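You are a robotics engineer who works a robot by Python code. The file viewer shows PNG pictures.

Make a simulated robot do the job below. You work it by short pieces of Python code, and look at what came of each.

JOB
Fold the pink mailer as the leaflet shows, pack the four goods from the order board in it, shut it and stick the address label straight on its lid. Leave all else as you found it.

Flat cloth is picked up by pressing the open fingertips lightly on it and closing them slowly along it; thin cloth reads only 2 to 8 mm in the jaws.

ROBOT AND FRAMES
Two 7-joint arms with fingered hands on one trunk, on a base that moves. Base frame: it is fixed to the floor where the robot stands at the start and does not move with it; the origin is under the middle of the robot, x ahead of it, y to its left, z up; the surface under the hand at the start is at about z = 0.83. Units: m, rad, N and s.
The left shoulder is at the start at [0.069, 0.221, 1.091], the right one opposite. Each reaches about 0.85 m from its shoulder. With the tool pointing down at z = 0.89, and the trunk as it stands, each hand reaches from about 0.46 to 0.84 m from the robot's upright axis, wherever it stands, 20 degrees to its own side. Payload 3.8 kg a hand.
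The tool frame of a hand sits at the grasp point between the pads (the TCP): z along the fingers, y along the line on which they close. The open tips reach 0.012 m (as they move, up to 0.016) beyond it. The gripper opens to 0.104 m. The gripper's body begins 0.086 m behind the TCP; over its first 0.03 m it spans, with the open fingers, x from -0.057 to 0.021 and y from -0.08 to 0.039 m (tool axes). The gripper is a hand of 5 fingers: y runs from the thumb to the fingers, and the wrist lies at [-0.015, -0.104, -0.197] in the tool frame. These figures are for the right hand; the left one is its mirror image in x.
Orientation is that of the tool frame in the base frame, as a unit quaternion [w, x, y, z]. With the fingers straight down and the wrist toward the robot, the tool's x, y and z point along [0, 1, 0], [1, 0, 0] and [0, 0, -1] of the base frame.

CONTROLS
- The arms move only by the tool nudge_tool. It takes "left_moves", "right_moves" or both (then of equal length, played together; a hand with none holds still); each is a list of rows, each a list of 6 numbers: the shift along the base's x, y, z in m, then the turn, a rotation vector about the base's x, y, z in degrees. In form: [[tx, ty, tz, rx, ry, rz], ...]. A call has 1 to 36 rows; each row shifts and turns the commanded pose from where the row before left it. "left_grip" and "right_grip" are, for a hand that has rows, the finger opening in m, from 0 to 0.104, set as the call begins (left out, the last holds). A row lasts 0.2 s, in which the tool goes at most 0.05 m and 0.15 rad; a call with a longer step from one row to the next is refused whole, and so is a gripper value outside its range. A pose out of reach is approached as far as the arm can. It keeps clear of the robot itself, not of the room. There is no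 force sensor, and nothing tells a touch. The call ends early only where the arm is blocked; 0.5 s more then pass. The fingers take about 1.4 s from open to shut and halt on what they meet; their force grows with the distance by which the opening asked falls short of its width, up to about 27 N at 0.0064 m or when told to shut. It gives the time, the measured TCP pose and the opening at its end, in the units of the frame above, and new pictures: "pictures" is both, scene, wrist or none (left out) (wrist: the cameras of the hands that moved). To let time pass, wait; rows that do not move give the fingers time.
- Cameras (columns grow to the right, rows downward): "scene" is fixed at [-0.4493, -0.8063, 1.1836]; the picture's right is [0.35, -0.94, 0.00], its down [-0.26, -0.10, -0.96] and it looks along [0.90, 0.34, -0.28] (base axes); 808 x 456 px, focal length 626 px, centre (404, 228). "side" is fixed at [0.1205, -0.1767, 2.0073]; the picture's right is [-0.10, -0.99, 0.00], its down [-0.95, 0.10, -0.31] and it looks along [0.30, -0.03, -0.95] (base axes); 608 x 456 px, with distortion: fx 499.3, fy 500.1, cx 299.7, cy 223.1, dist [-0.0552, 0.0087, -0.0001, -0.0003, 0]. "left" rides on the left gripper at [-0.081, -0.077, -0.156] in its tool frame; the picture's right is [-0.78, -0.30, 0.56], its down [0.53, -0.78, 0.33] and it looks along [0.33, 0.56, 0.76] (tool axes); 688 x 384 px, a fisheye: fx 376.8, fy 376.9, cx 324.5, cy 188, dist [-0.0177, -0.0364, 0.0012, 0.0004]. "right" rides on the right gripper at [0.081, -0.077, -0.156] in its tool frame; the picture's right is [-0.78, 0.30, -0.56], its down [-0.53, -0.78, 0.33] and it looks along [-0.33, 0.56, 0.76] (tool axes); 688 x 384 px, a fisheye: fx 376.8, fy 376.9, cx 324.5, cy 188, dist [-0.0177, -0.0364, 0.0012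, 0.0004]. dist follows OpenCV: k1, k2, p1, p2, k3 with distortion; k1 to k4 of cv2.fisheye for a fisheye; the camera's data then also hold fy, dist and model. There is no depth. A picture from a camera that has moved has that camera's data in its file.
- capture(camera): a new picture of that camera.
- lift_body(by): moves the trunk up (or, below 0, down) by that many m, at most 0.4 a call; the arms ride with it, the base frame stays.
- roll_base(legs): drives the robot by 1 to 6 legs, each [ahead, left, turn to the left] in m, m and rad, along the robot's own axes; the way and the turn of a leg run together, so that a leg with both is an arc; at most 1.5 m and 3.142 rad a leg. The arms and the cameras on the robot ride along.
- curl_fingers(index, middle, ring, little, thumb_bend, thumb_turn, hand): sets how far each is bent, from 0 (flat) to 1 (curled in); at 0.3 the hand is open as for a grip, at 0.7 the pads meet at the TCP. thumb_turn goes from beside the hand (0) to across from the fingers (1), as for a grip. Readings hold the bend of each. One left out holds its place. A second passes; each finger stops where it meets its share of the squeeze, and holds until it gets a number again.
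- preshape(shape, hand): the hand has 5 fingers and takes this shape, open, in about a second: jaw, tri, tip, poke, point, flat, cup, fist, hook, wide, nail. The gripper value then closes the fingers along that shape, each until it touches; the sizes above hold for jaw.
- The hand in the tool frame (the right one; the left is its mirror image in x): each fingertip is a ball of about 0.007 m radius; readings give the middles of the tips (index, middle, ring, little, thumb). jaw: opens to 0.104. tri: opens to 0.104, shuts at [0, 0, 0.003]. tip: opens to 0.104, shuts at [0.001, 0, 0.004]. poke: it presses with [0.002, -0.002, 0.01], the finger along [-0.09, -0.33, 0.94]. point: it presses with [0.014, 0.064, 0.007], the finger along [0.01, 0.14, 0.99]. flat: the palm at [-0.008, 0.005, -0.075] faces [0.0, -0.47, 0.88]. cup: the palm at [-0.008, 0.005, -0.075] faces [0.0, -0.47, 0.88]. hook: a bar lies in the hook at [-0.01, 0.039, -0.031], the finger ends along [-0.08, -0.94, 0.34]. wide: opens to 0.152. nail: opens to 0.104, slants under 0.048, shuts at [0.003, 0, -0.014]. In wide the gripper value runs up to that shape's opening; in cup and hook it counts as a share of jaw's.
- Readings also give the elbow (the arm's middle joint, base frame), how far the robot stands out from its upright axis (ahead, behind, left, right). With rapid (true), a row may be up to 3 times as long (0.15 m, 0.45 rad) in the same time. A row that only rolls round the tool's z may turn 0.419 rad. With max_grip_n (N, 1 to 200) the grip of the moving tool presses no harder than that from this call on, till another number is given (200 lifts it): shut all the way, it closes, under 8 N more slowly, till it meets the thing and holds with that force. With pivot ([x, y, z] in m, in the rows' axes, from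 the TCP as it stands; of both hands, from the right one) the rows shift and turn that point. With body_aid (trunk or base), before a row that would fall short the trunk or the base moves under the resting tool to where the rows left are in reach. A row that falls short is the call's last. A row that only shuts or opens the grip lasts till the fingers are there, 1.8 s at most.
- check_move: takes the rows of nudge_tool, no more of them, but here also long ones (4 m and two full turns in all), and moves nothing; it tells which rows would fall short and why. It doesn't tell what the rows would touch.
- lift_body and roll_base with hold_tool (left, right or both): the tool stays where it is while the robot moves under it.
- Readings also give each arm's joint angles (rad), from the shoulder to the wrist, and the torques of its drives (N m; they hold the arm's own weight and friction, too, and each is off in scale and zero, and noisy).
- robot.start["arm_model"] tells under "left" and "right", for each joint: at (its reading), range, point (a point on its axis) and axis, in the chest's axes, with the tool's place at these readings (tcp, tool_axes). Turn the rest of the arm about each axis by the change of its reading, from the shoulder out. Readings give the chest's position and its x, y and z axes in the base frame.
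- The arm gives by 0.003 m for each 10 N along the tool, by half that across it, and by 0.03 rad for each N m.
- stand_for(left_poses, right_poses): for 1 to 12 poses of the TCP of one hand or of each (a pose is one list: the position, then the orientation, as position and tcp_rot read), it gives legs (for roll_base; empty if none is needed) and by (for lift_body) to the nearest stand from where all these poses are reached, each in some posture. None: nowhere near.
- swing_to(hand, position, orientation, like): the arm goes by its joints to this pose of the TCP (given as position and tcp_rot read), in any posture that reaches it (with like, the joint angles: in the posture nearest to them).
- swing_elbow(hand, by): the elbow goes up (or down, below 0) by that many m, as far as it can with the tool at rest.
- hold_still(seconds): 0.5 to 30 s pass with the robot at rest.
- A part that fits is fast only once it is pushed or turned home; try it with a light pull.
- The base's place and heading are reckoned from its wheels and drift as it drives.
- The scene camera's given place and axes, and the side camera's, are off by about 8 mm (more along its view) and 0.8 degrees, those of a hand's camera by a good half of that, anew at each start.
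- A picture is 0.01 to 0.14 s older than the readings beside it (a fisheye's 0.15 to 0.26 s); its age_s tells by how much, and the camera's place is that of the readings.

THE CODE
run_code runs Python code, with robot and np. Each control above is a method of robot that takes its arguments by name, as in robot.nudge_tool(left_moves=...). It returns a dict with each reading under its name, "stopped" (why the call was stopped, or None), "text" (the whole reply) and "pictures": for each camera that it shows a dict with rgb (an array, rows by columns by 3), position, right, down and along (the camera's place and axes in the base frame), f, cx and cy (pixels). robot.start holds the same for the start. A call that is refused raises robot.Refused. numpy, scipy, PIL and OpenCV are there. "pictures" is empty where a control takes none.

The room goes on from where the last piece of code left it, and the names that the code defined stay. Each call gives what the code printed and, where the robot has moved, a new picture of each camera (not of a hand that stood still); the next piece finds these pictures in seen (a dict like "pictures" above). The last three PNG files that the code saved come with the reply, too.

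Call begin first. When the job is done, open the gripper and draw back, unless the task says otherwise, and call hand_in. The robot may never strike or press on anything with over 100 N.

Request:
begin()

```text
The code runs in /workdir/runs/start0.
time: 0.0
left_position: [0.5709, 0.07, 1.0903]
left_tcp_rot: [0.0, 0.707, 0.707, 0.0]
left_finger_gap: 0.1039
left_shape: jaw
left_bend: [0.3, 0.3, 0.3, 0.3, 0.3, 0.97]
left_fingertips: [[-0.0066, 0.0576, 0.0029], [0.0113, 0.0587, 0.0048], [0.0275, 0.06, -0.0004], [0.0433, 0.0568, -0.019], [-0.0006, -0.0586, 0.002]]
left_joint angles: [1.569, 0.295, -0.696, 1.658, 0.709, -2.011, 0.782]
left_joint torques: [14.91, 0.57, 5.28, 2.0, -0.61, 0.58, -0.25]
left_elbow: [0.3524, 0.2867, 1.0523]
right_position: [0.4248, -0.3879, 1.0978]
right_tcp_rot: [0.001, 0.707, 0.707, 0.0]
right_finger_gap: 0.1034
right_shape: jaw
right_bend: [0.3, 0.3, 0.3, 0.3, 0.3, 0.97]
right_fingertips: [[0.0058, 0.058, 0.0031], [-0.0112, 0.0592, 0.0049], [-0.0279, 0.059, -0.0004], [-0.0427, 0.0566, -0.0195], [0.0006, -0.0592, 0.002]]
right_joint angles: [0.942, 1.929, -0.244, 2.061, 1.827, -1.279, 0.393]
right_joint torques: [3.43, 11.4, 5.16, -3.91, -0.35, 0.97, 0.11]
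right_elbow: [0.0264, -0.4968, 1.1808]
trunk travel left (down, up): [-0.175, 0.281]
robot x, y, heading: [-0.0007, 0.0023, 0.003]
stands out: [0.646, 0.316, 0.362, 0.571]
chest position: [0.0296, 0.0007, 1.0995]
chest axes: [[0.9785, 0.0, -0.2062], [0.0, 1.0, 0.0001], [0.2062, -0.0001, 0.9785]]
at 0 s; pictures: scene, right, left, side
```

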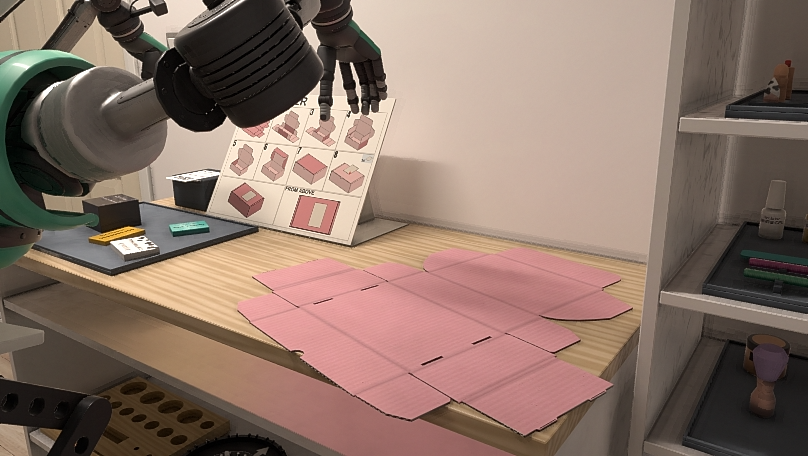

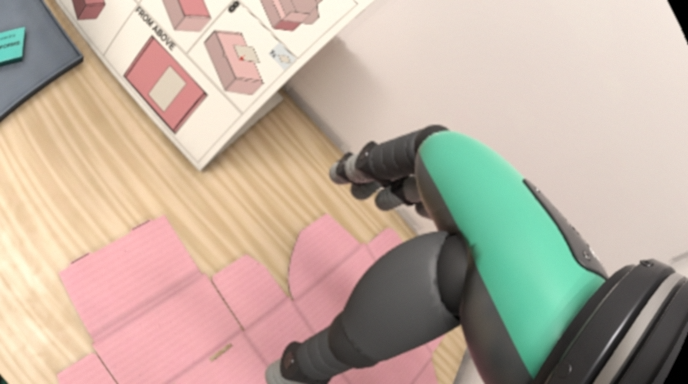

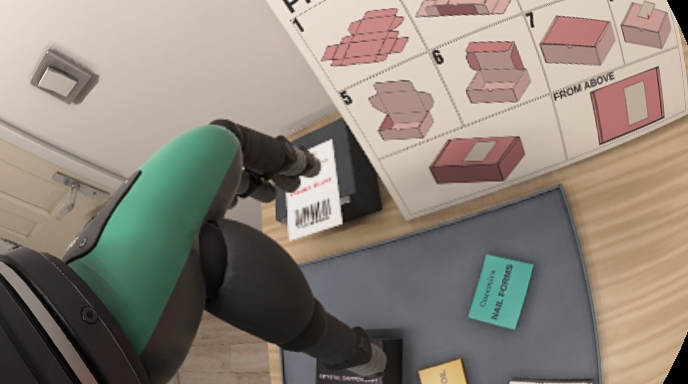

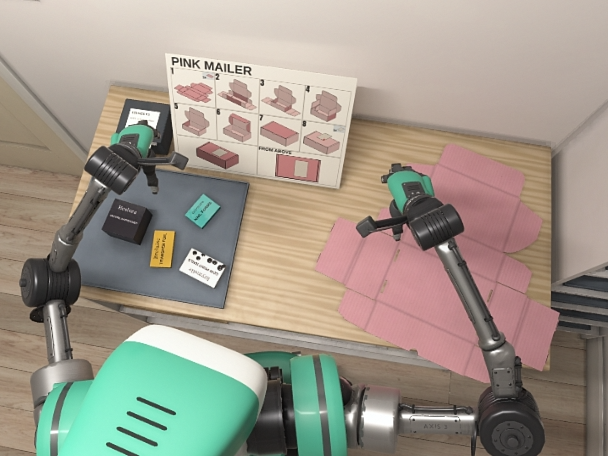

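```python
import cv2, json, os
from PIL import Image
print(robot.start.keys())
P=robot.start['pictures']
for k,v in P.items():
    print(k,{a:(b if a!='rgb' else b.shape) for a,b in v.items()})
def crop(img,x0,y0,x1,y1,s,name):
    c=img[y0:y1,x0:x1]
    c=cv2.resize(c,None,fx=s,fy=s,interpolation=cv2.INTER_CUBIC)
    Image.fromarray(c).save(name)
crop(P['side']['rgb'],155,45,365,195,6,'a.png')
crop(P['scene']['rgb'],200,85,410,255,6,'b.png')
print(json.dumps(robot.start['arm_model'],default=str))
```

```text
dict_keys(['stopped', 'text', 'time', 'left_position', 'left_tcp_rot', 'left_finger_gap', 'left_shape', 'left_bend', 'left_fingertips', 'left_joint angles', 'left_joint torques', 'left_elbow', 'right_position', 'right_tcp_rot', 'right_finger_gap', 'right_shape', 'right_bend', 'right_fingertips', 'right_joint angles', 'right_joint torques', 'right_elbow', 'trunk travel left (down, up)', 'robot x, y, heading', 'stands out', 'chest position', 'chest axes', 'pictures', 'arm_model'])
scene {'position': array([-0.4493, -0.8063,  1.1836]), 'right': array([ 0.3503, -0.9366,  0.    ]), 'down': array([-0.2589, -0.0968, -0.961 ]), 'along': array([ 0.9001,  0.3367, -0.2764]), 'f': 626.4, 'cx': 404.0, 'cy': 228.0, 'age_s': 0.06, 'rgb': (456, 808, 3)}
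right {'position': array([ 0.3482, -0.3067,  1.2534]), 'right': array([ 0.2958, -0.7764,  0.5566]), 'down': array([-0.7775, -0.5341, -0.3319]), 'along': array([ 0.555 , -0.3346, -0.7617]), 'f': 376.8, 'cx': 324.5, 'cy': 188.0, 'fy': 376.9, 'dist': array([-0.0177, -0.0364,  0.0012,  0.0004]), 'model': 'fisheye', 'age_s': 0.223, 'rgb': (384, 688, 3)}
left {'position': array([ 0.4934, -0.0107,  1.2474]), 'right': array([-0.296 , -0.7759, -0.557 ]), 'down': array([-0.777 ,  0.5348, -0.332 ]), 'along': array([ 0.5556,  0.3345, -0.7612]), 'f': 376.8, 'cx': 324.5, 'cy': 188.0, 'fy': 376.9, 'dist': array([-0.0177, -0.0364,  0.0012,  0.0004]), 'model': 'fisheye', 'age_s': 0.231, 'rgb': (384, 688, 3)}
side {'position': array([ 0.1205, -0.1767,  2.0073]), 'right': array([-0.1006, -0.9949,  0.    ]), 'down': array([-0.9471,  0.0957, -0.3062]), 'along': array([ 0.3046, -0.0308, -0.952 ]), 'f': 499.3, 'cx': 299.7, 'cy': 223.1, 'fy': 500.1, 'dist': array([-0.0552,  0.0087, -0.0001, -0.0003,  0.    ]), 'model': 'radial', 'age_s': 0.081, 'rgb': (456, 608, 3)}
{"left": {"at": [1.56957, 0.29479, -0.69708, 1.65894, 0.7093, -2.00975, 0.78138], "range": [[-1.15192, 2.96706], [-0.40143, 2.56563], [-2.56563, 2.56563], [0.03491, 2.51327], [-2.86234, 2.86234], [-2.00713, 2.00713], [-3.00197, 3.00197]], "point": [[0.0397, 0.1522, 0.0002], [0.0397, 0.2212, 0.0002], [0.1235, 0.2466, 0.0001], [0.3246, 0.2879, 0.0226], [0.3641, 0.2279, 0.1047], [0.3869, 0.0857, 0.275], [0.4283, 0.0858, 0.2388]], "axis": [[0.0, -1.0, 0.0001], [0.001, 0.0001, 1.0], [-0.9569, -0.2905, 0.001], [0.2221, -0.7337, -0.6422], [-0.1024, 0.6374, -0.7637], [-0.463, -0.71, -0.5306], [-0.7534, -0.0001, 0.6575]], "slides": [false, false, false, false, false, false, false], "tcp": [0.5297, 0.0708, 0.1035], "tool_axes": [[-0.0002, 1.0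, -0.0001], [0.9786, 0.0002, 0.206], [0.206, 0.0, -0.9786]]}, "right": {"at": [0.9423, 1.92946, -0.24347, 2.06088, 1.82753, -1.28002, 0.39252], "range": [[-1.15192, 2.96706], [-0.40143, 2.56563], [-2.56563, 2.56563], [0.03491, 2.51327], [-2.86234, 2.86234], [-2.00713, 2.00713], [-3.00197, 3.00197]], "point": [[0.0397, -0.152, 0.0002], [0.0397, -0.221, 0.0002], [0.0148, -0.303, 0.0183], [-0.021, -0.4969, 0.0798], [0.0658, -0.4841, 0.1445], [0.2438, -0.4025, 0.2512], [0.2853, -0.4025, 0.2151]], "axis": [[0.0, -1.0, 0.0001], [-0.5877, -0.0001, -0.8091], [-0.284, -0.9364, 0.2064], [-0.5936, 0.3407, 0.7291], [0.7981, 0.3661, 0.4786], [0.2512, -0.9241, 0.288], [0.7535, 0.0, -0.6575]], "slides": [false, false, false, false, false, false, false], "tcp": [0.3867, -0.3875, 0.0797], "tool_axes": [[0.0003, 1.0, 0.0003], [0.9785, -0.0003, 0.2061], [0.2061, 0.0002, -0.9785]]}}
at 0 s; pictures: a.png, b.png
```

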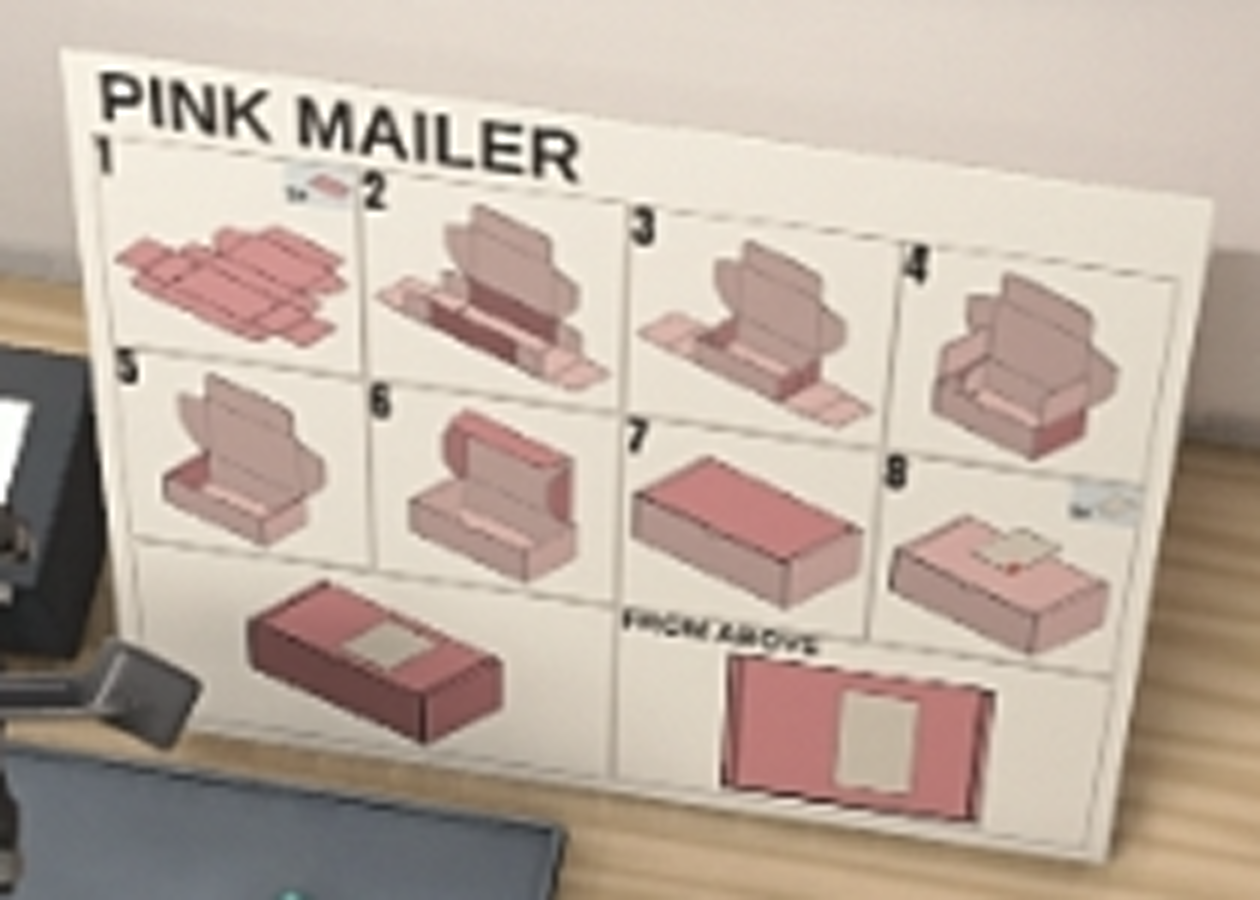

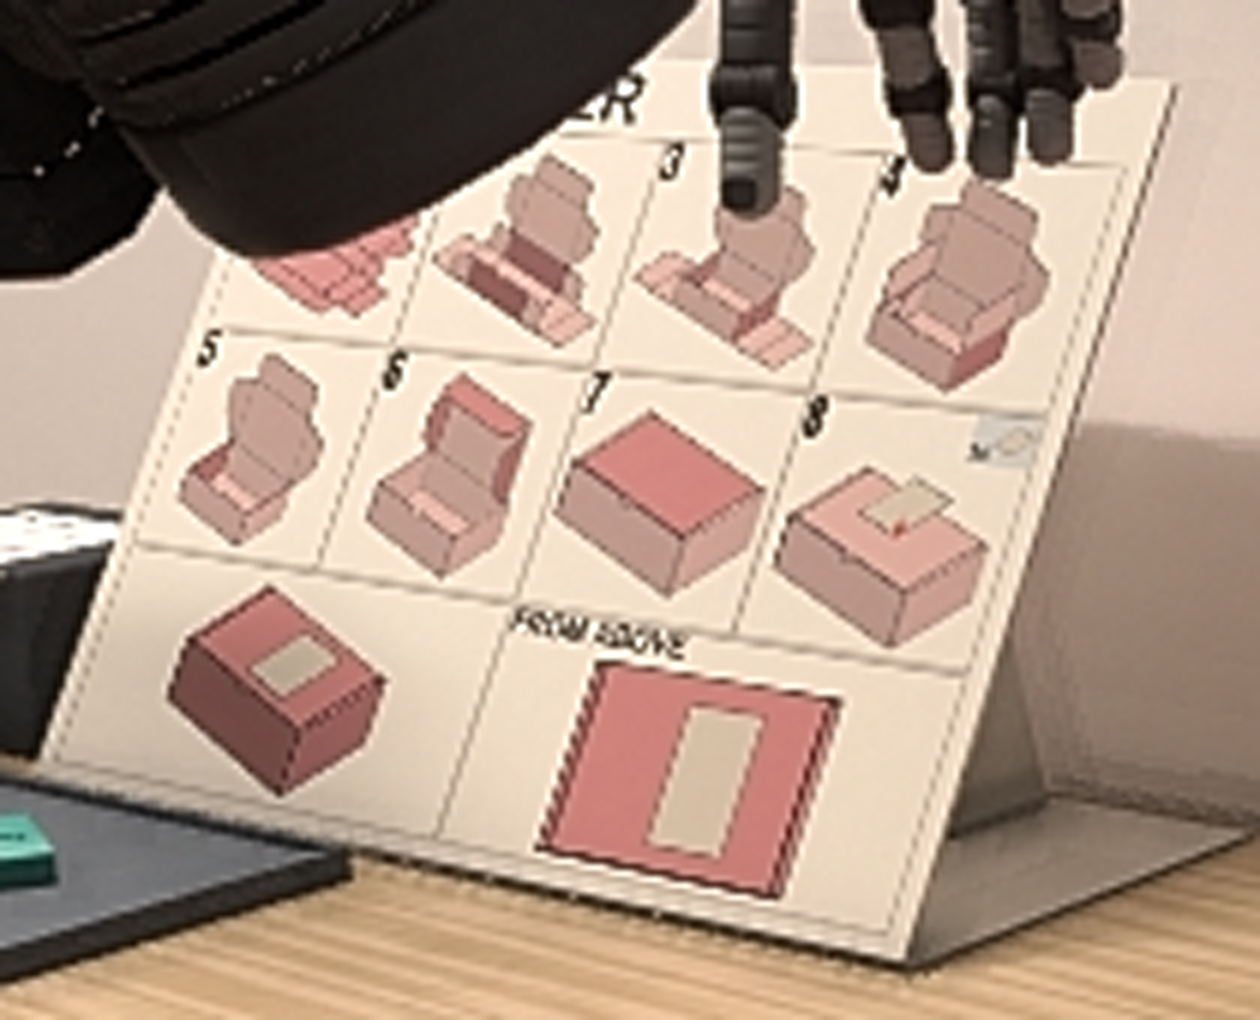

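```python
from scipy.spatial.transform import Rotation as Rot
import time
np.set_printoptions(precision=4,suppress=True,linewidth=160)
def camR(c): return np.array([c['right'],c['down'],c['along']])
def proj(c,pts):
    pts=np.atleast_2d(np.array(pts,float))
    q=(pts-c['position'])@camR(c).T
    fx=c['f']; fy=c.get('fy',fx); m=c.get('model')
    if m=='fisheye':
        r=np.hypot(q[:,0],q[:,1]); th=np.arctan2(r,q[:,2]); k=c['dist']
        td=th*(1+k[0]*th**2+k[1]*th**4+k[2]*th**6+k[3]*th**8)
        td=np.where(th>1.5,10,td)
        x=q[:,0]/np.maximum(r,1e-9)*td; y=q[:,1]/np.maximum(r,1e-9)*td
    else:
        x=q[:,0]/q[:,2]; y=q[:,1]/q[:,2]
        if m=='radial':
            k1,k2,p1,p2,k3=c['dist']; r2=x*x+y*y; s=1+k1*r2+k2*r2**2+k3*r2**3
            x,y=x*s+2*p1*x*y+p2*(r2+2*x*x), y*s+p1*(r2+2*y*y)+2*p2*x*y
    return np.stack([fx*x+c['cx'],fy*y+c['cy']],1)
def ray(c,uv):
    uv=np.atleast_2d(np.array(uv,float)); fx=c['f']; fy=c.get('fy',fx); m=c.get('model')
    x=(uv[:,0]-c['cx'])/fx; y=(uv[:,1]-c['cy'])/fy
    if m=='fisheye':
        td=np.hypot(x,y); th=td.copy(); k=c['dist']
        for i in range(30): th=td/(1+k[0]*th**2+k[1]*th**4+k[2]*th**6+k[3]*th**8)
        d=np.stack([x/np.maximum(td,1e-9)*np.sin(th),y/np.maximum(td,1e-9)*np.sin(th),np.cos(th)],1)
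    else:
        if m=='radial':
            K=np.array([[fx,0,c['cx']],[0,fy,c['cy']],[0,0,1]])
            p=cv2.undistortPoints(uv.reshape(-1,1,2),K,np.array(c['dist'])).reshape(-1,2); x,y=p[:,0],p[:,1]
        d=np.stack([x,y,np.ones_like(x)],1); d/=np.linalg.norm(d,axis=1)[:,None]
    return d@camR(c)
def onz(c,uv,z):
    d=ray(c,uv); t=(z-c['position'][2])/d[:,2]
    return c['position']+d*t[:,None]
def tri(*obs):
    A=np.zeros((3,3));b=np.zeros(3)
    for c,uv in obs:
        d=ray(c,uv)[0]; M=np.eye(3)-np.outer(d,d); A+=M; b+=M@c['position']
    p=np.linalg.solve(A,b)
    res=[np.linalg.norm(np.cross(p-c['position'],ray(c,uv)[0])) for c,uv in obs]
    return p,np.round(res,4)
def ortho(c,z,x0,x1,y0,y1,res=0.001,grid=0.05,name=None):
    xs=np.arange(x1,x0,-res); ys=np.arange(y1,y0,-res)
    X,Y=np.meshgrid(xs,ys,indexing='ij')
    uv=proj(c,np.stack([X.ravel(),Y.ravel(),np.full(X.size,z)],1)).astype(np.float32)
    im=cv2.remap(c['rgb'],uv[:,0].reshape(X.shape),uv[:,1].reshape(X.shape),cv2.INTER_CUBIC)
    im=np.ascontiguousarray(im)
    if grid:
        ov=im.copy()
        for x in np.arange(np.ceil(x0/grid)*grid,x1,grid):
            r=int(round((x1-x)/res)); cv2.line(ov,(0,r),(im.shape[1],r),(0,0,255),1); cv2.putText(im,'%.2f'%x,(2,r-2),0,0.4,(0,0,255),1);cv2.putText(ov,'%.2f'%x,(2,r-2),0,0.4,(0,0,255),1)
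        for y in np.arange(np.ceil(y0/grid)*grid,y1,grid):
            r=int(round((y1-y)/res)); cv2.line(ov,(r,0),(r,im.shape[0]),(0,0,255),1); cv2.putText(im,'%.2f'%y,(r+2,12),0,0.4,(0,0,255),1);cv2.putText(ov,'%.2f'%y,(r+2,12),0,0.4,(0,0,255),1)
        im=cv2.addWeighted(im,0.7,ov,0.3,0)
    if name: Image.fromarray(im).save(name)
    return im
# common points
print(tri((P['side'],(339,188)),(P['scene'],(351,245)),(P['right'],(200,168))))
print(tri((P['side'],(248,183)),(P['scene'],(258,227)),(P['right'],(82,57)),(P['left'],(562,186))))
print(tri((P['side'],(314,269)),(P['scene'],(252,277)),(P['right'],(59,273))))
print(tri((P['side'],(336,220)),(P['scene'],(324,257)),(P['right'],(163,215))))
ortho(P['side'],0.83,0.1,0.85,-0.9,0.35,name='a.png');
ortho(P['scene'],0.83,0.1,0.85,-0.9,0.35,name='b.png');
```

```text
(array([ 0.5766, -0.3214,  0.8263]), array([0.005 , 0.0057, 0.0031]))
(array([ 0.6121, -0.094 ,  0.8297]), array([0.0046, 0.0062, 0.0034, 0.0045]))
(array([ 0.3729, -0.2369,  0.8221]), array([0.0072, 0.0051, 0.005 ]))
(array([ 0.4945, -0.3074,  0.8265]), array([0.0032, 0.006 , 0.0069]))
at 0 s; pictures: a.png, b.png
```

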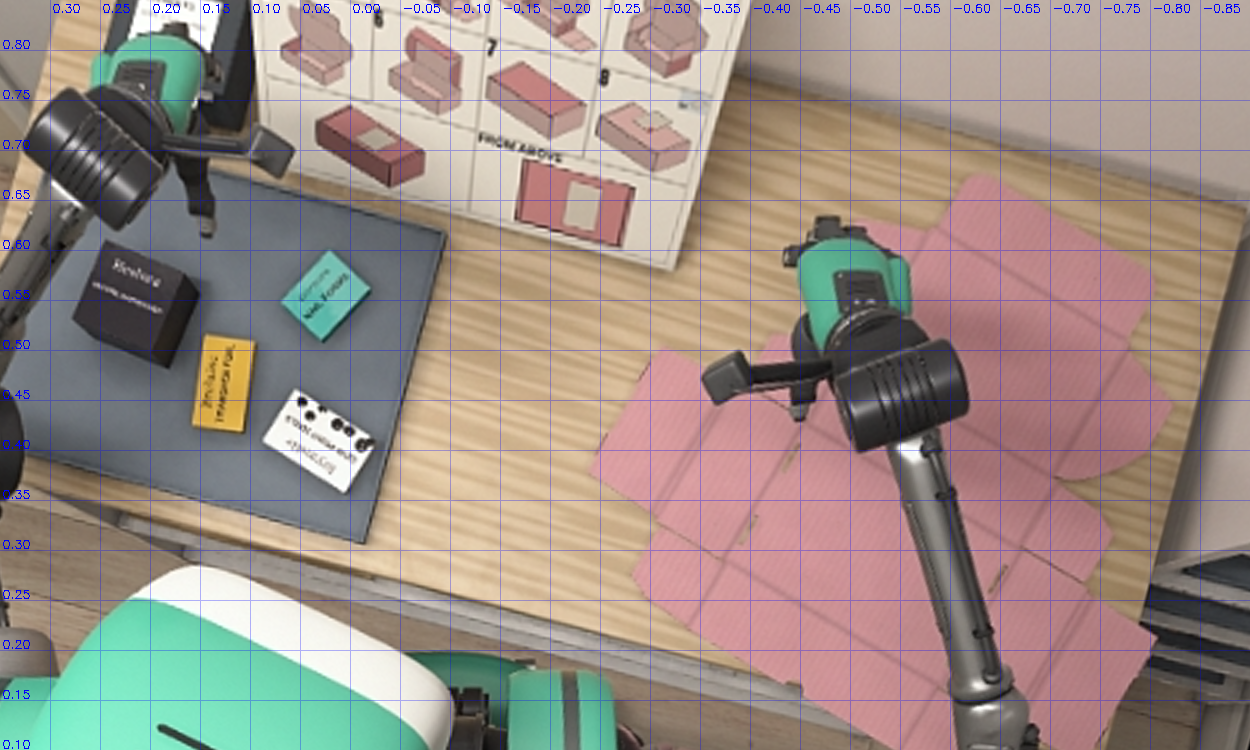

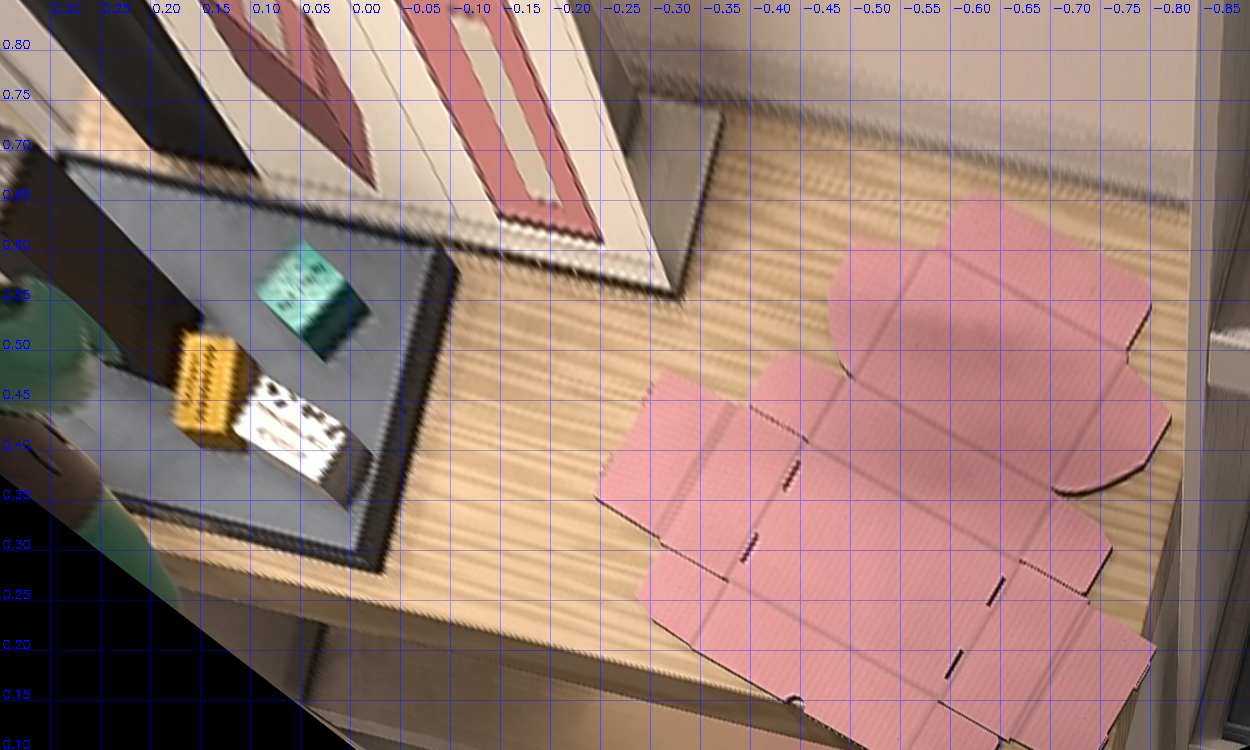

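```python
S=dict(robot.start)
def upd(r):
    global S
    for k,v in r.items():
        if k not in('pictures',): S[k]=v
    if r.get('stopped'): print('STOPPED:',r['stopped'])
    return r
def q2R(q): return Rot.from_quat([q[1],q[2],q[3],q[0]]).as_matrix()
def R2q(R):
    q=Rot.from_matrix(R).as_quat(); return [float(q[3]),float(q[0]),float(q[1]),float(q[2])]
def pose(h): return np.array(S[h+'_position'],float), q2R(S[h+'_tcp_rot'])
def Rz(d): return Rot.from_euler('z',d,degrees=True).as_matrix()
def Rx(d): return Rot.from_euler('x',d,degrees=True).as_matrix()
def Ry(d): return Rot.from_euler('y',d,degrees=True).as_matrix()
def Rax(a,d): a=np.array(a,float); return Rot.from_rotvec(a/np.linalg.norm(a)*np.radians(d)).as_matrix()
RD=np.array([[0,1,0],[1,0,0],[0,0,-1.]])
def seg(p0,R0,p1,R1,step=0.03,ang=7.5,n=None):
    rv=Rot.from_matrix(R1@R0.T).as_rotvec()*180/np.pi; d=np.array(p1)-p0
    if n is None: n=max(1,int(np.ceil(max(np.linalg.norm(d)/step,np.linalg.norm(rv)/ang))))
    return [[float(a) for a in list(d/n)+list(rv/n)] for i in range(n)]
def rows_for(h,wps,step=0.03,ang=7.5):
    p,R=pose(h); rows=[]
    for (p1,R1) in wps:
        if R1 is None: R1=R
        if p1 is None: p1=p
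        rows+=seg(p,R,np.array(p1,float),R1,step,ang); p,R=np.array(p1,float),R1
    return rows
def chk(h,wps,**k):
    r=robot.check_move(**{h+'_moves':rows_for(h,wps,step=0.3,ang=40)}); print(r['text']); return r
def go(h,wps,step=0.03,ang=7.5,grip=None,quiet=False,**kw):
    rows=rows_for(h,wps,step,ang); r=None
    for i in range(0,len(rows),36):
        a={h+'_moves':rows[i:i+36]}; a.update(kw)
        if grip is not None: a[h+'_grip']=grip
        r=upd(robot.nudge_tool(**a))
        if r['stopped']: break
    p,R=pose(h)
    pt=[w[0] for w in wps if w[0] is not None]; Rt=[w[1] for w in wps if w[1] is not None]
    if not quiet: print(h,'at',p,'err',(p-np.array(pt[-1])) if pt else '', 'angerr',np.round(np.degrees(Rot.from_matrix(R@Rt[-1].T).magnitude()),2) if Rt else '','t',S['time'])
    return r
CAMP={'left':np.array([-0.081,-0.077,-0.156]),'right':np.array([0.081,-0.077,-0.156])}
CAMR={}
for h in('left','right'):
    p,R=pose(h); CAMR[h]=(camR(P[h])@R)  # rows: right,down,along in tool axes
    CAMP[h]=R.T@(P[h]['position']-p)
print(CAMR,CAMP)
def cap(n):
    r=upd(robot.capture(camera=n)); return r['pictures'][n]
def save(c,name,s=2,box=None):
    im=c['rgb'] if isinstance(c,dict) else c
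    if box: im=im[box[1]:box[3],box[0]:box[2]]
    Image.fromarray(cv2.resize(im,None,fx=s,fy=s,interpolation=cv2.INTER_CUBIC)).save(name)
p,R=pose('left')
R1=Rz(-15)@Ry(-15)@RD
chk('left',[([0.50,0.0,1.05],R1)])
```

```text
{'left': array([[-0.7759, -0.296 ,  0.557 ],
       [ 0.5348, -0.777 ,  0.332 ],
       [ 0.3345,  0.5556,  0.7612]]), 'right': array([[-0.7772,  0.2966, -0.5551],
       [-0.5336, -0.778 ,  0.3316],
       [-0.3335,  0.5539,  0.763 ]])} {'left': array([-0.0807, -0.0775, -0.1571]), 'right': array([ 0.081 , -0.0764, -0.1558])}
every row is in reach
left fingertips at the last pose, as now bent (base frame): [[0.552, -0.02, 1.063], [0.558, -0.004, 1.062], [0.562, 0.013, 1.067], [0.558, 0.029, 1.084], [0.444, 0.015, 1.034]]
at 0 s; pictures: scene, side
```

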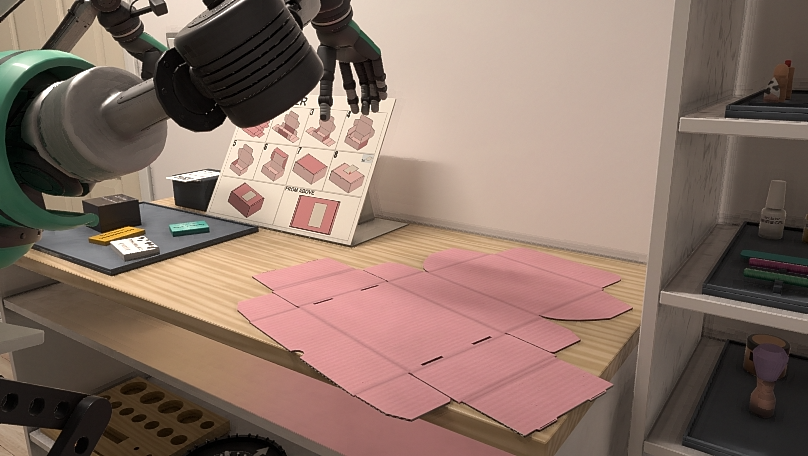

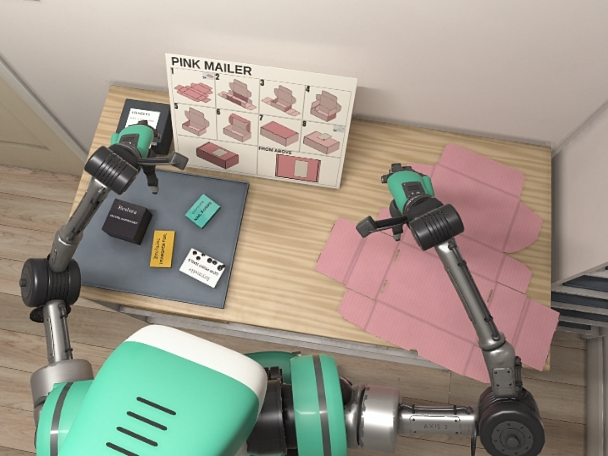

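```python
TR=tri((P['side'],(357,78)),(P['scene'],(396,98)));print(TR)
BR=np.array([0.5766,-0.3214,0.8263]); TR=TR[0]
BL=tri((P['side'],(176,166)),(P['scene'],(206,212)),(P['left'],(408,219)));print(BL);BL=BL[0]
print(np.linalg.norm(BR-BL),np.linalg.norm(TR-BR))
nrm=np.cross(BR-BL,TR-BR);nrm/=np.linalg.norm(nrm);print(nrm)
def campose(h,pos,target,roll_up):
    # tool pose which puts camera at pos looking at target with picture-up near roll_up
    a=np.array(target,float)-pos; a/=np.linalg.norm(a)
    d=-(np.array(roll_up,float)-a*np.dot(roll_up,a)); d/=np.linalg.norm(d); r=np.cross(d,a)
    Rc=np.array([r,d,a]); R=Rc.T@CAMR[h]
    U,_,V=np.linalg.svd(R); R=U@V
    return pos-R@CAMP[h],R
R1=Rz(0)@Ry(-25)@RD
p1=np.array([0.50,-0.02,1.07])
c=dict(P['left']); c['position']=p1+R1@CAMP['left']; Rc=CAMR['left']@R1.T; c['right'],c['down'],c['along']=Rc
print(c['position'],proj(c,[BL,BR,TR,BL+TR-BR]))
print('dist',np.dot(p1-BR,nrm))
chk('left',[(p1,R1)])
```

```text
(array([ 0.7219, -0.3564,  1.0909]), array([0.0051, 0.0051]))
(array([0.6832, 0.088 , 0.8278]), array([0.0009, 0.0075, 0.0068]))
0.42310398133178995 0.30391144840222634
[-0.8431  0.2178  0.4916]
[ 0.3634 -0.1007  1.1796] [[372.8062 294.0706]
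 [673.5671 173.6182]
 [552.6375 -78.4383]
 [263.361   91.9127]]
dist 0.25004549116739644
every row is in reach
left fingertips at the last pose, as now bent (base frame): [[0.553, -0.025, 1.093], [0.554, -0.008, 1.092], [0.553, 0.009, 1.096], [0.542, 0.024, 1.112], [0.446, -0.019, 1.044]]
at 0 s; pictures: scene, side
```

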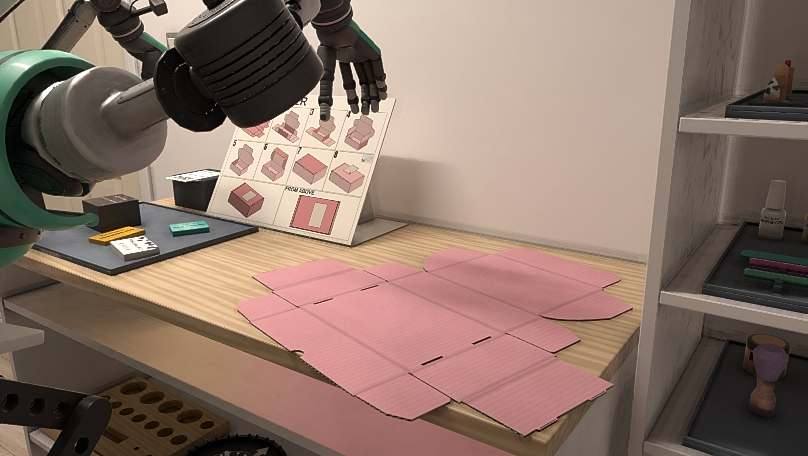

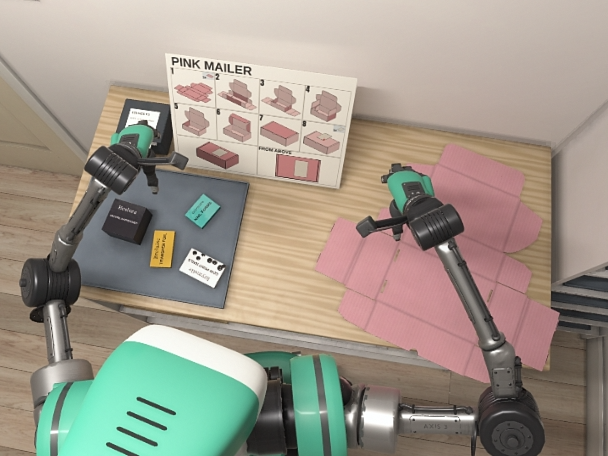

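```python
R1=Rz(-5)@Ry(-33)@RD
p1=np.array([0.57,-0.04,1.07])
print('dist',np.dot(p1-BR,nrm))
go('left',[(p1,R1)])
c=cap('left')
def rect(c,O,U,V,res=0.0003,name=None):
    W=int(np.linalg.norm(U)/res);H=int(np.linalg.norm(V)/res)
    a,b=np.meshgrid(np.linspace(0,1,W),np.linspace(0,1,H))
    pts=O+a.reshape(-1,1)*U+b.reshape(-1,1)*V
    uv=proj(c,pts).astype(np.float32)
    im=cv2.remap(c['rgb'],uv[:,0].reshape(a.shape),uv[:,1].reshape(a.shape),cv2.INTER_CUBIC)
    if name: Image.fromarray(im).save(name)
    return im
TL=BL+TR-BR
rect(c,TL,TR-TL,BL-TL,name='a.png');
```

```text
dist 0.18667103668429683
left at [ 0.5707 -0.0382  1.0701] err [0.0007 0.0018 0.0001] angerr 0.12 t 1.6
at 2 s; pictures: scene, left, side, a.png
```

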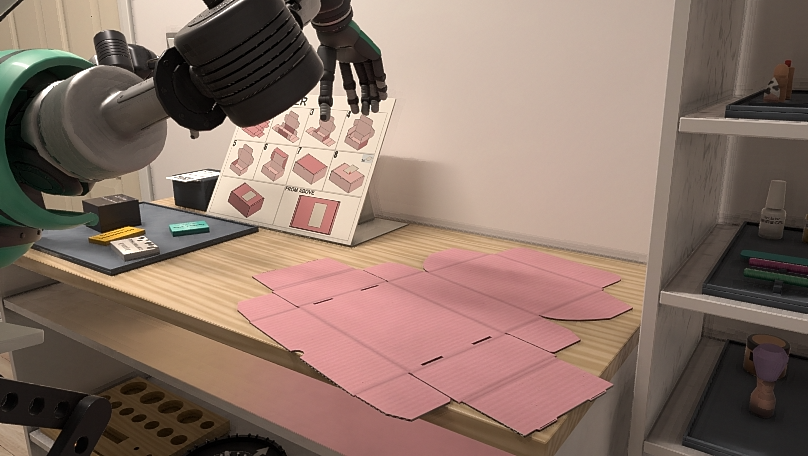

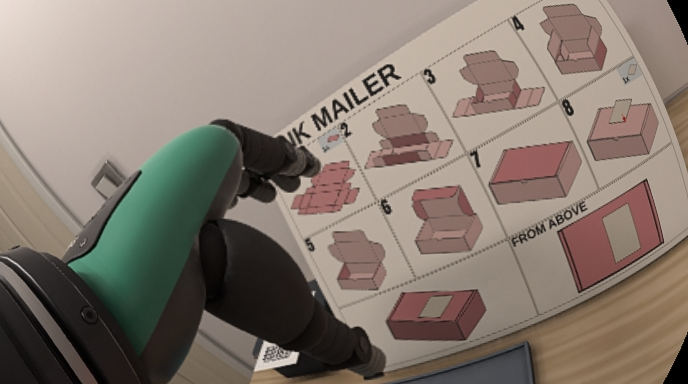

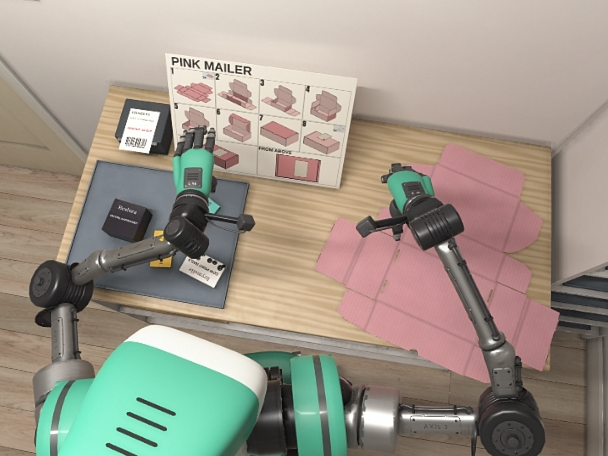

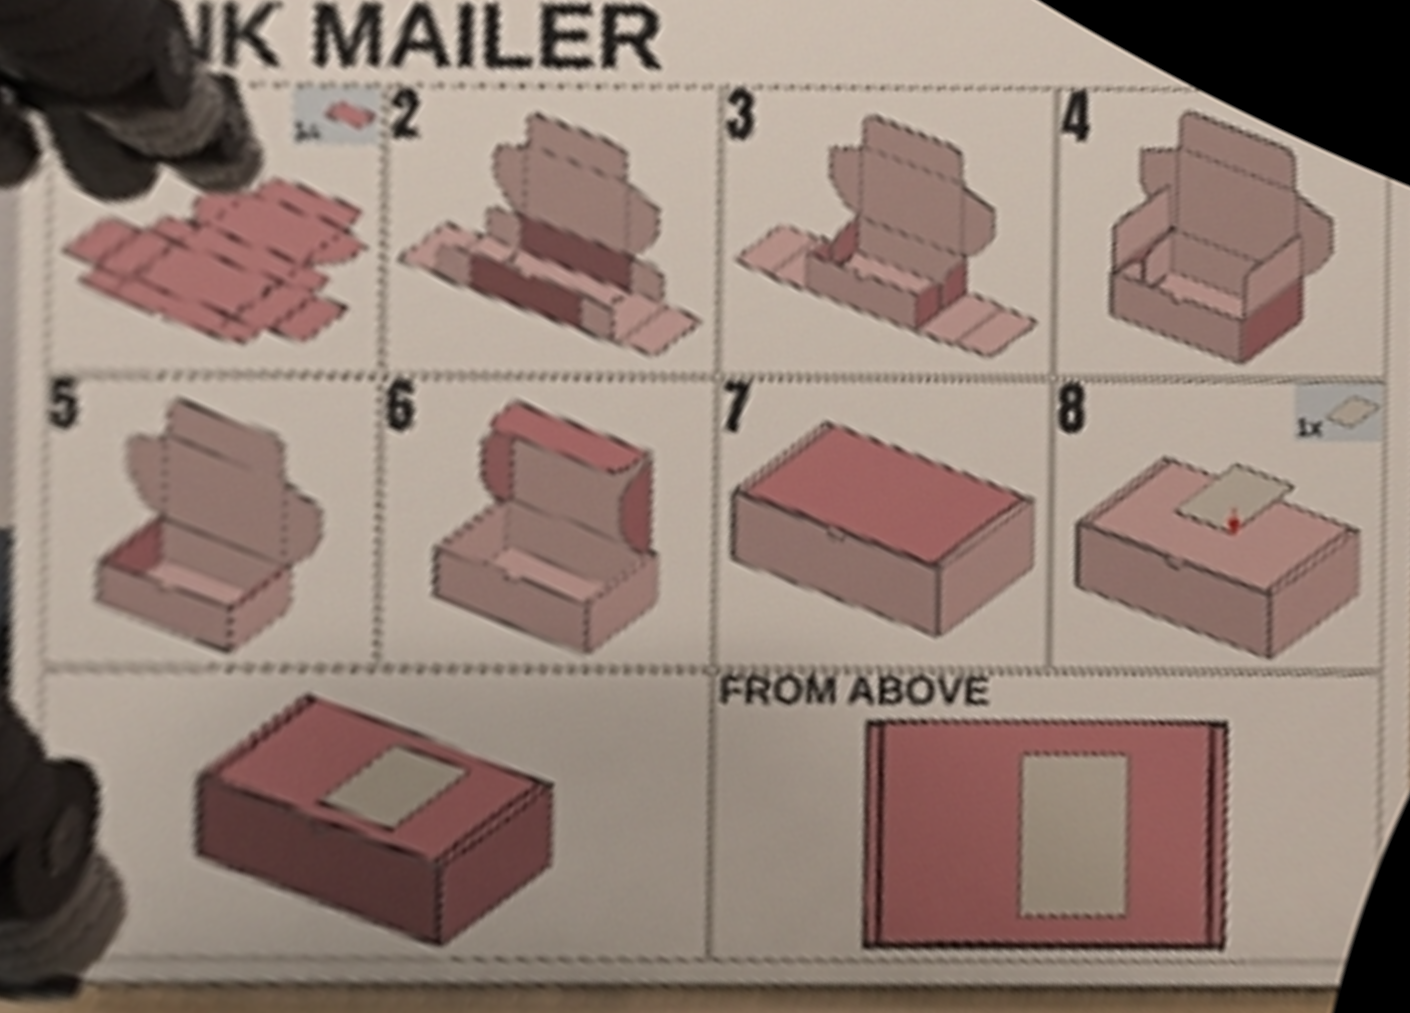

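```python
AM=robot.start['arm_model']
def chest(): return np.array(S['chest position'],float), np.array(S['chest axes'],float).T
def fk(h,q,ch=None,full=False):
    m=AM[h]; R=np.eye(3); t=np.zeros(3); pts=[];axs=[]
    for i in range(7):
        a=np.array(m['axis'][i]); a=a/np.linalg.norm(a); p=np.array(m['point'][i])
        pts.append(R@p+t); axs.append(R@a)
        th=q[i]-m['at'][i]; K=np.array([[0,-a[2],a[1]],[a[2],0,-a[0]],[-a[1],a[0],0]])
        Ri=np.eye(3)+np.sin(th)*K+(1-np.cos(th))*K@K; ti=p-Ri@p
        t=R@ti+t; R=R@Ri
    cp,cR=ch if ch is not None else chest()
    P_=cR@(R@np.array(m['tcp'])+t)+cp; R_=cR@R@np.array(m['tool_axes']).T
    if full: return P_,R_,np.array(pts)@cR.T+cp,np.array(axs)@cR.T
    return P_,R_
for h in('left','right'):
    p,R=fk(h,S[h+'_joint angles']); print(p-pose(h)[0],np.degrees(Rot.from_matrix(R@pose(h)[1].T).magnitude()))
def ik(h,p,R,q0,ch=None,it=80,margin=0.05):
    rg=np.array(AM[h]['range']); lo=rg[:,0]+margin; hi=rg[:,1]-margin; q=np.clip(np.array(q0,float),lo,hi)
    for i in range(it):
        P_,R_,pts,axs=fk(h,q,ch,True)
        e=np.r_[p-P_,0.25*Rot.from_matrix(R@R_.T).as_rotvec()]
        if np.linalg.norm(e)<3e-4: break
        J=np.vstack([np.cross(axs,P_-pts).T,0.25*axs.T])
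        act=np.ones(7,bool)
        for k in range(3):
            Ja=J*act; dq=Ja.T@np.linalg.solve(Ja@Ja.T+1e-4*np.eye(6),e)
            bad=((q<=lo+1e-9)&(dq<0))|((q>=hi-1e-9)&(dq>0))
            if not bad.any(): break
            act&=~bad
        m=np.abs(dq).max()
        if m>0.4: dq*=0.4/m
        q=np.clip(q+dq,lo,hi)
    return q,np.linalg.norm(e)
print(fk('right',S['right_joint angles'],full=True)[2])
go('left',[([0.55,0.12,1.10],Ry(-10)@RD)])
cl=cap('left')
chk('right',[([0.36,-0.60,1.06],Rz(-50)@Ry(20)@RD)])
```

```text
[-0.0011 -0.0008  0.0018] 0.14965091525063157
[-0.0004  0.0003  0.0006] 0.16160269634135127
[[ 0.0683 -0.1517  1.0927]
 [ 0.0683 -0.2207  1.0927]
 [ 0.0477 -0.3027  1.1155]
 [ 0.0255 -0.4967  1.183 ]
 [ 0.1239 -0.4839  1.2281]
 [ 0.3202 -0.4024  1.2954]
 [ 0.3534 -0.4024  1.2515]]
left at [0.5519 0.1193 1.1018] err [ 0.0019 -0.0007  0.0018] angerr 0.29 t 3.3
every row is in reach
right fingertips at the last pose, as now bent (base frame): [[0.399, -0.637, 1.037], [0.386, -0.648, 1.036], [0.374, -0.66, 1.04], [0.365, -0.674, 1.058], [0.324, -0.557, 1.079]]
at 3 s; pictures: scene, left, side
```

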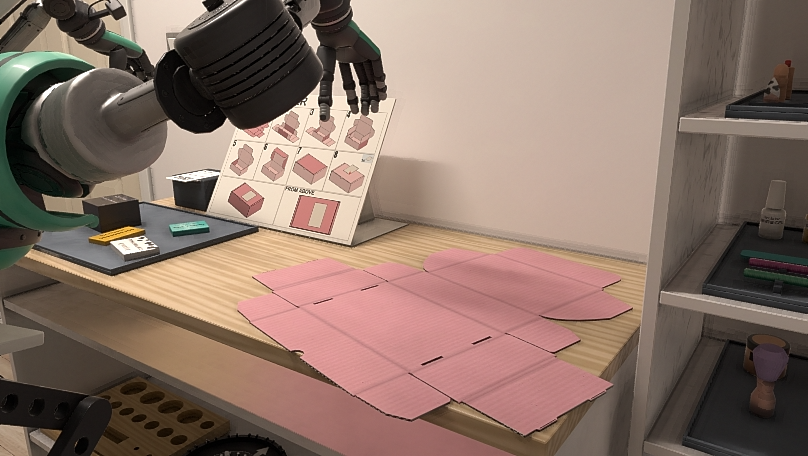

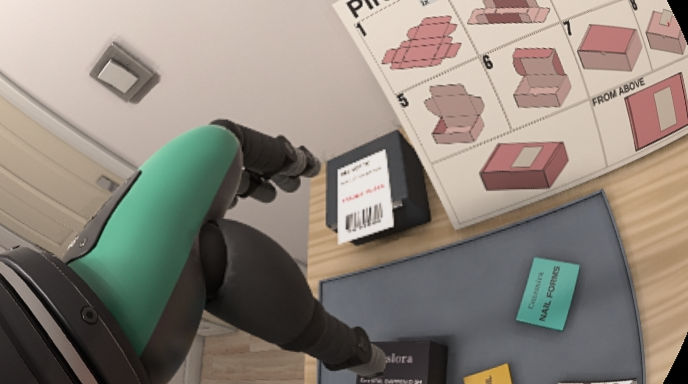

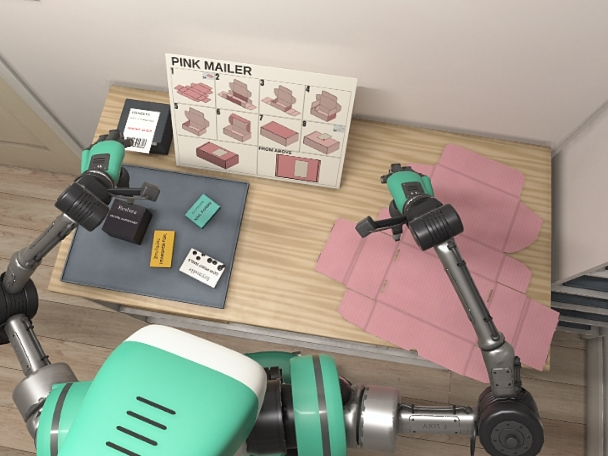

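```python
go('right',[([0.33,-0.62,1.06],Rz(-50)@Ry(20)@RD)])
cr1=cap('right'); save(cr1,'a.png')
print(S['right_joint angles'],S['right_elbow'])
chk('right',[([0.0,-0.68,1.08],Rz(-130)@RD)])
```

```text
right at [ 0.3309 -0.6187  1.0611] err [0.0009 0.0013 0.0011] angerr 0.24 t 5.7
[0.874, 2.117, -0.571, 1.538, 1.838, -1.489, 0.548] [0.003, -0.4786, 1.2104]
every row is in reach
right fingertips at the last pose, as now bent (base frame): [[-0.034, -0.729, 1.076], [-0.048, -0.719, 1.075], [-0.061, -0.708, 1.079], [-0.071, -0.697, 1.098], [0.036, -0.636, 1.077]]
at 6 s; pictures: scene, right, side, a.png
```

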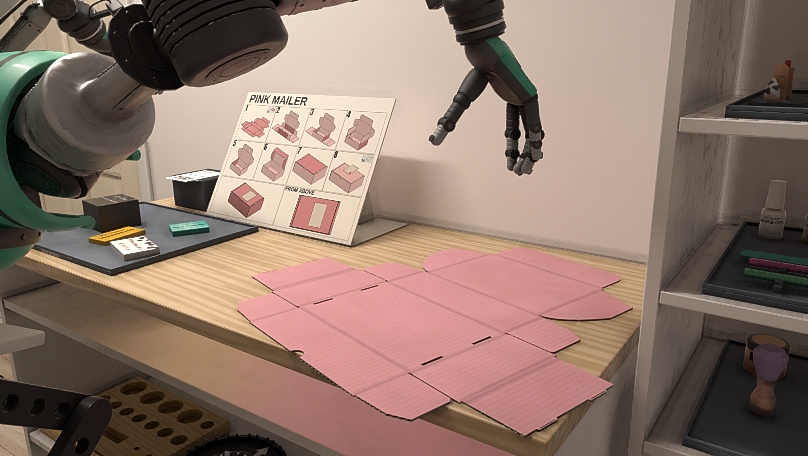

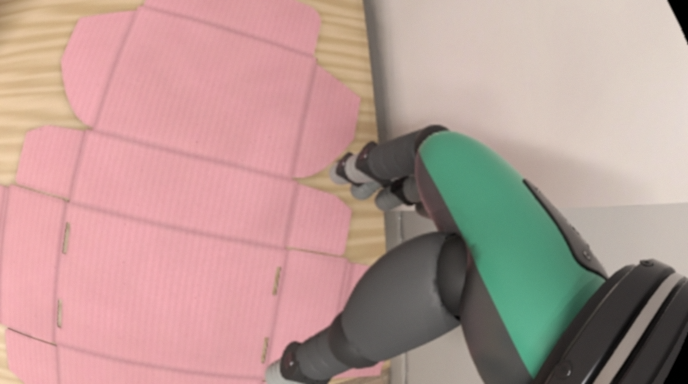

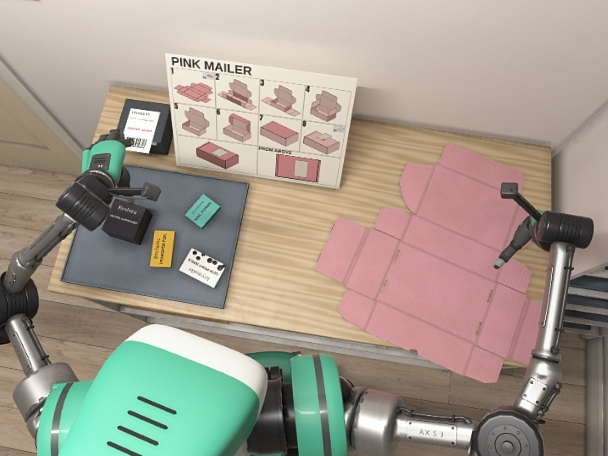

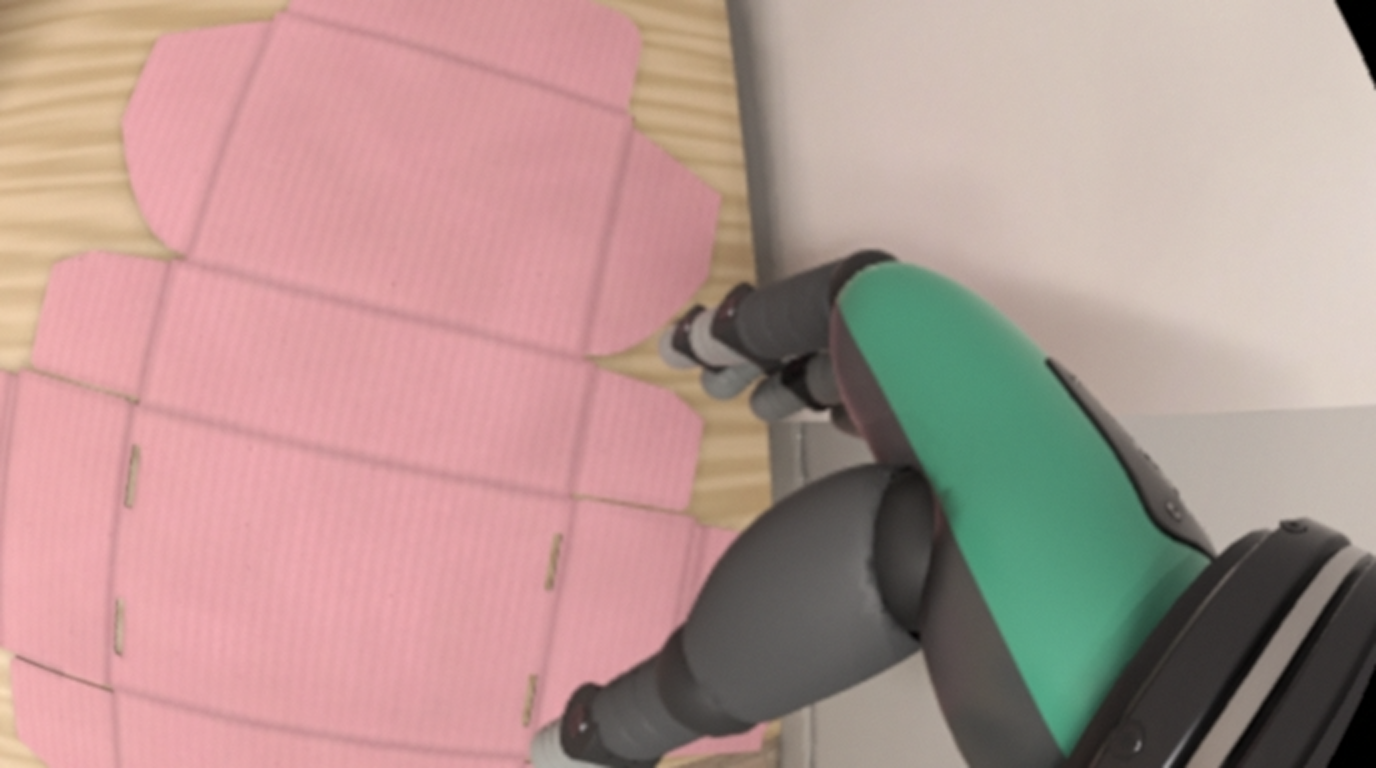

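```python
cs1=cap('side'); cc1=cap('scene')
go('right',[([0.2,-0.62,1.08],Rz(-90)@Ry(10)@RD),([0.0,-0.66,1.10],Rz(-120)@Ry(10)@RD)])
cr2=cap('right'); save(cr2,'a.png',1.5)
print(S['right_joint angles'],S['right_elbow'])
ortho(cr2,0.0,-1.5,1.0,-2.0,0.5,res=0.003,grid=0.25,name='b.png');
```

```text
right at [ 0.0095 -0.6614  1.0978] err [ 0.0095 -0.0014 -0.0022] angerr 1.64 t 8.8
[1.714, 2.566, -0.916, 1.792, 1.279, -2.002, 1.124] [-0.1633, -0.398, 1.124]
at 9 s; pictures: scene, right, side, a.png, b.png
```

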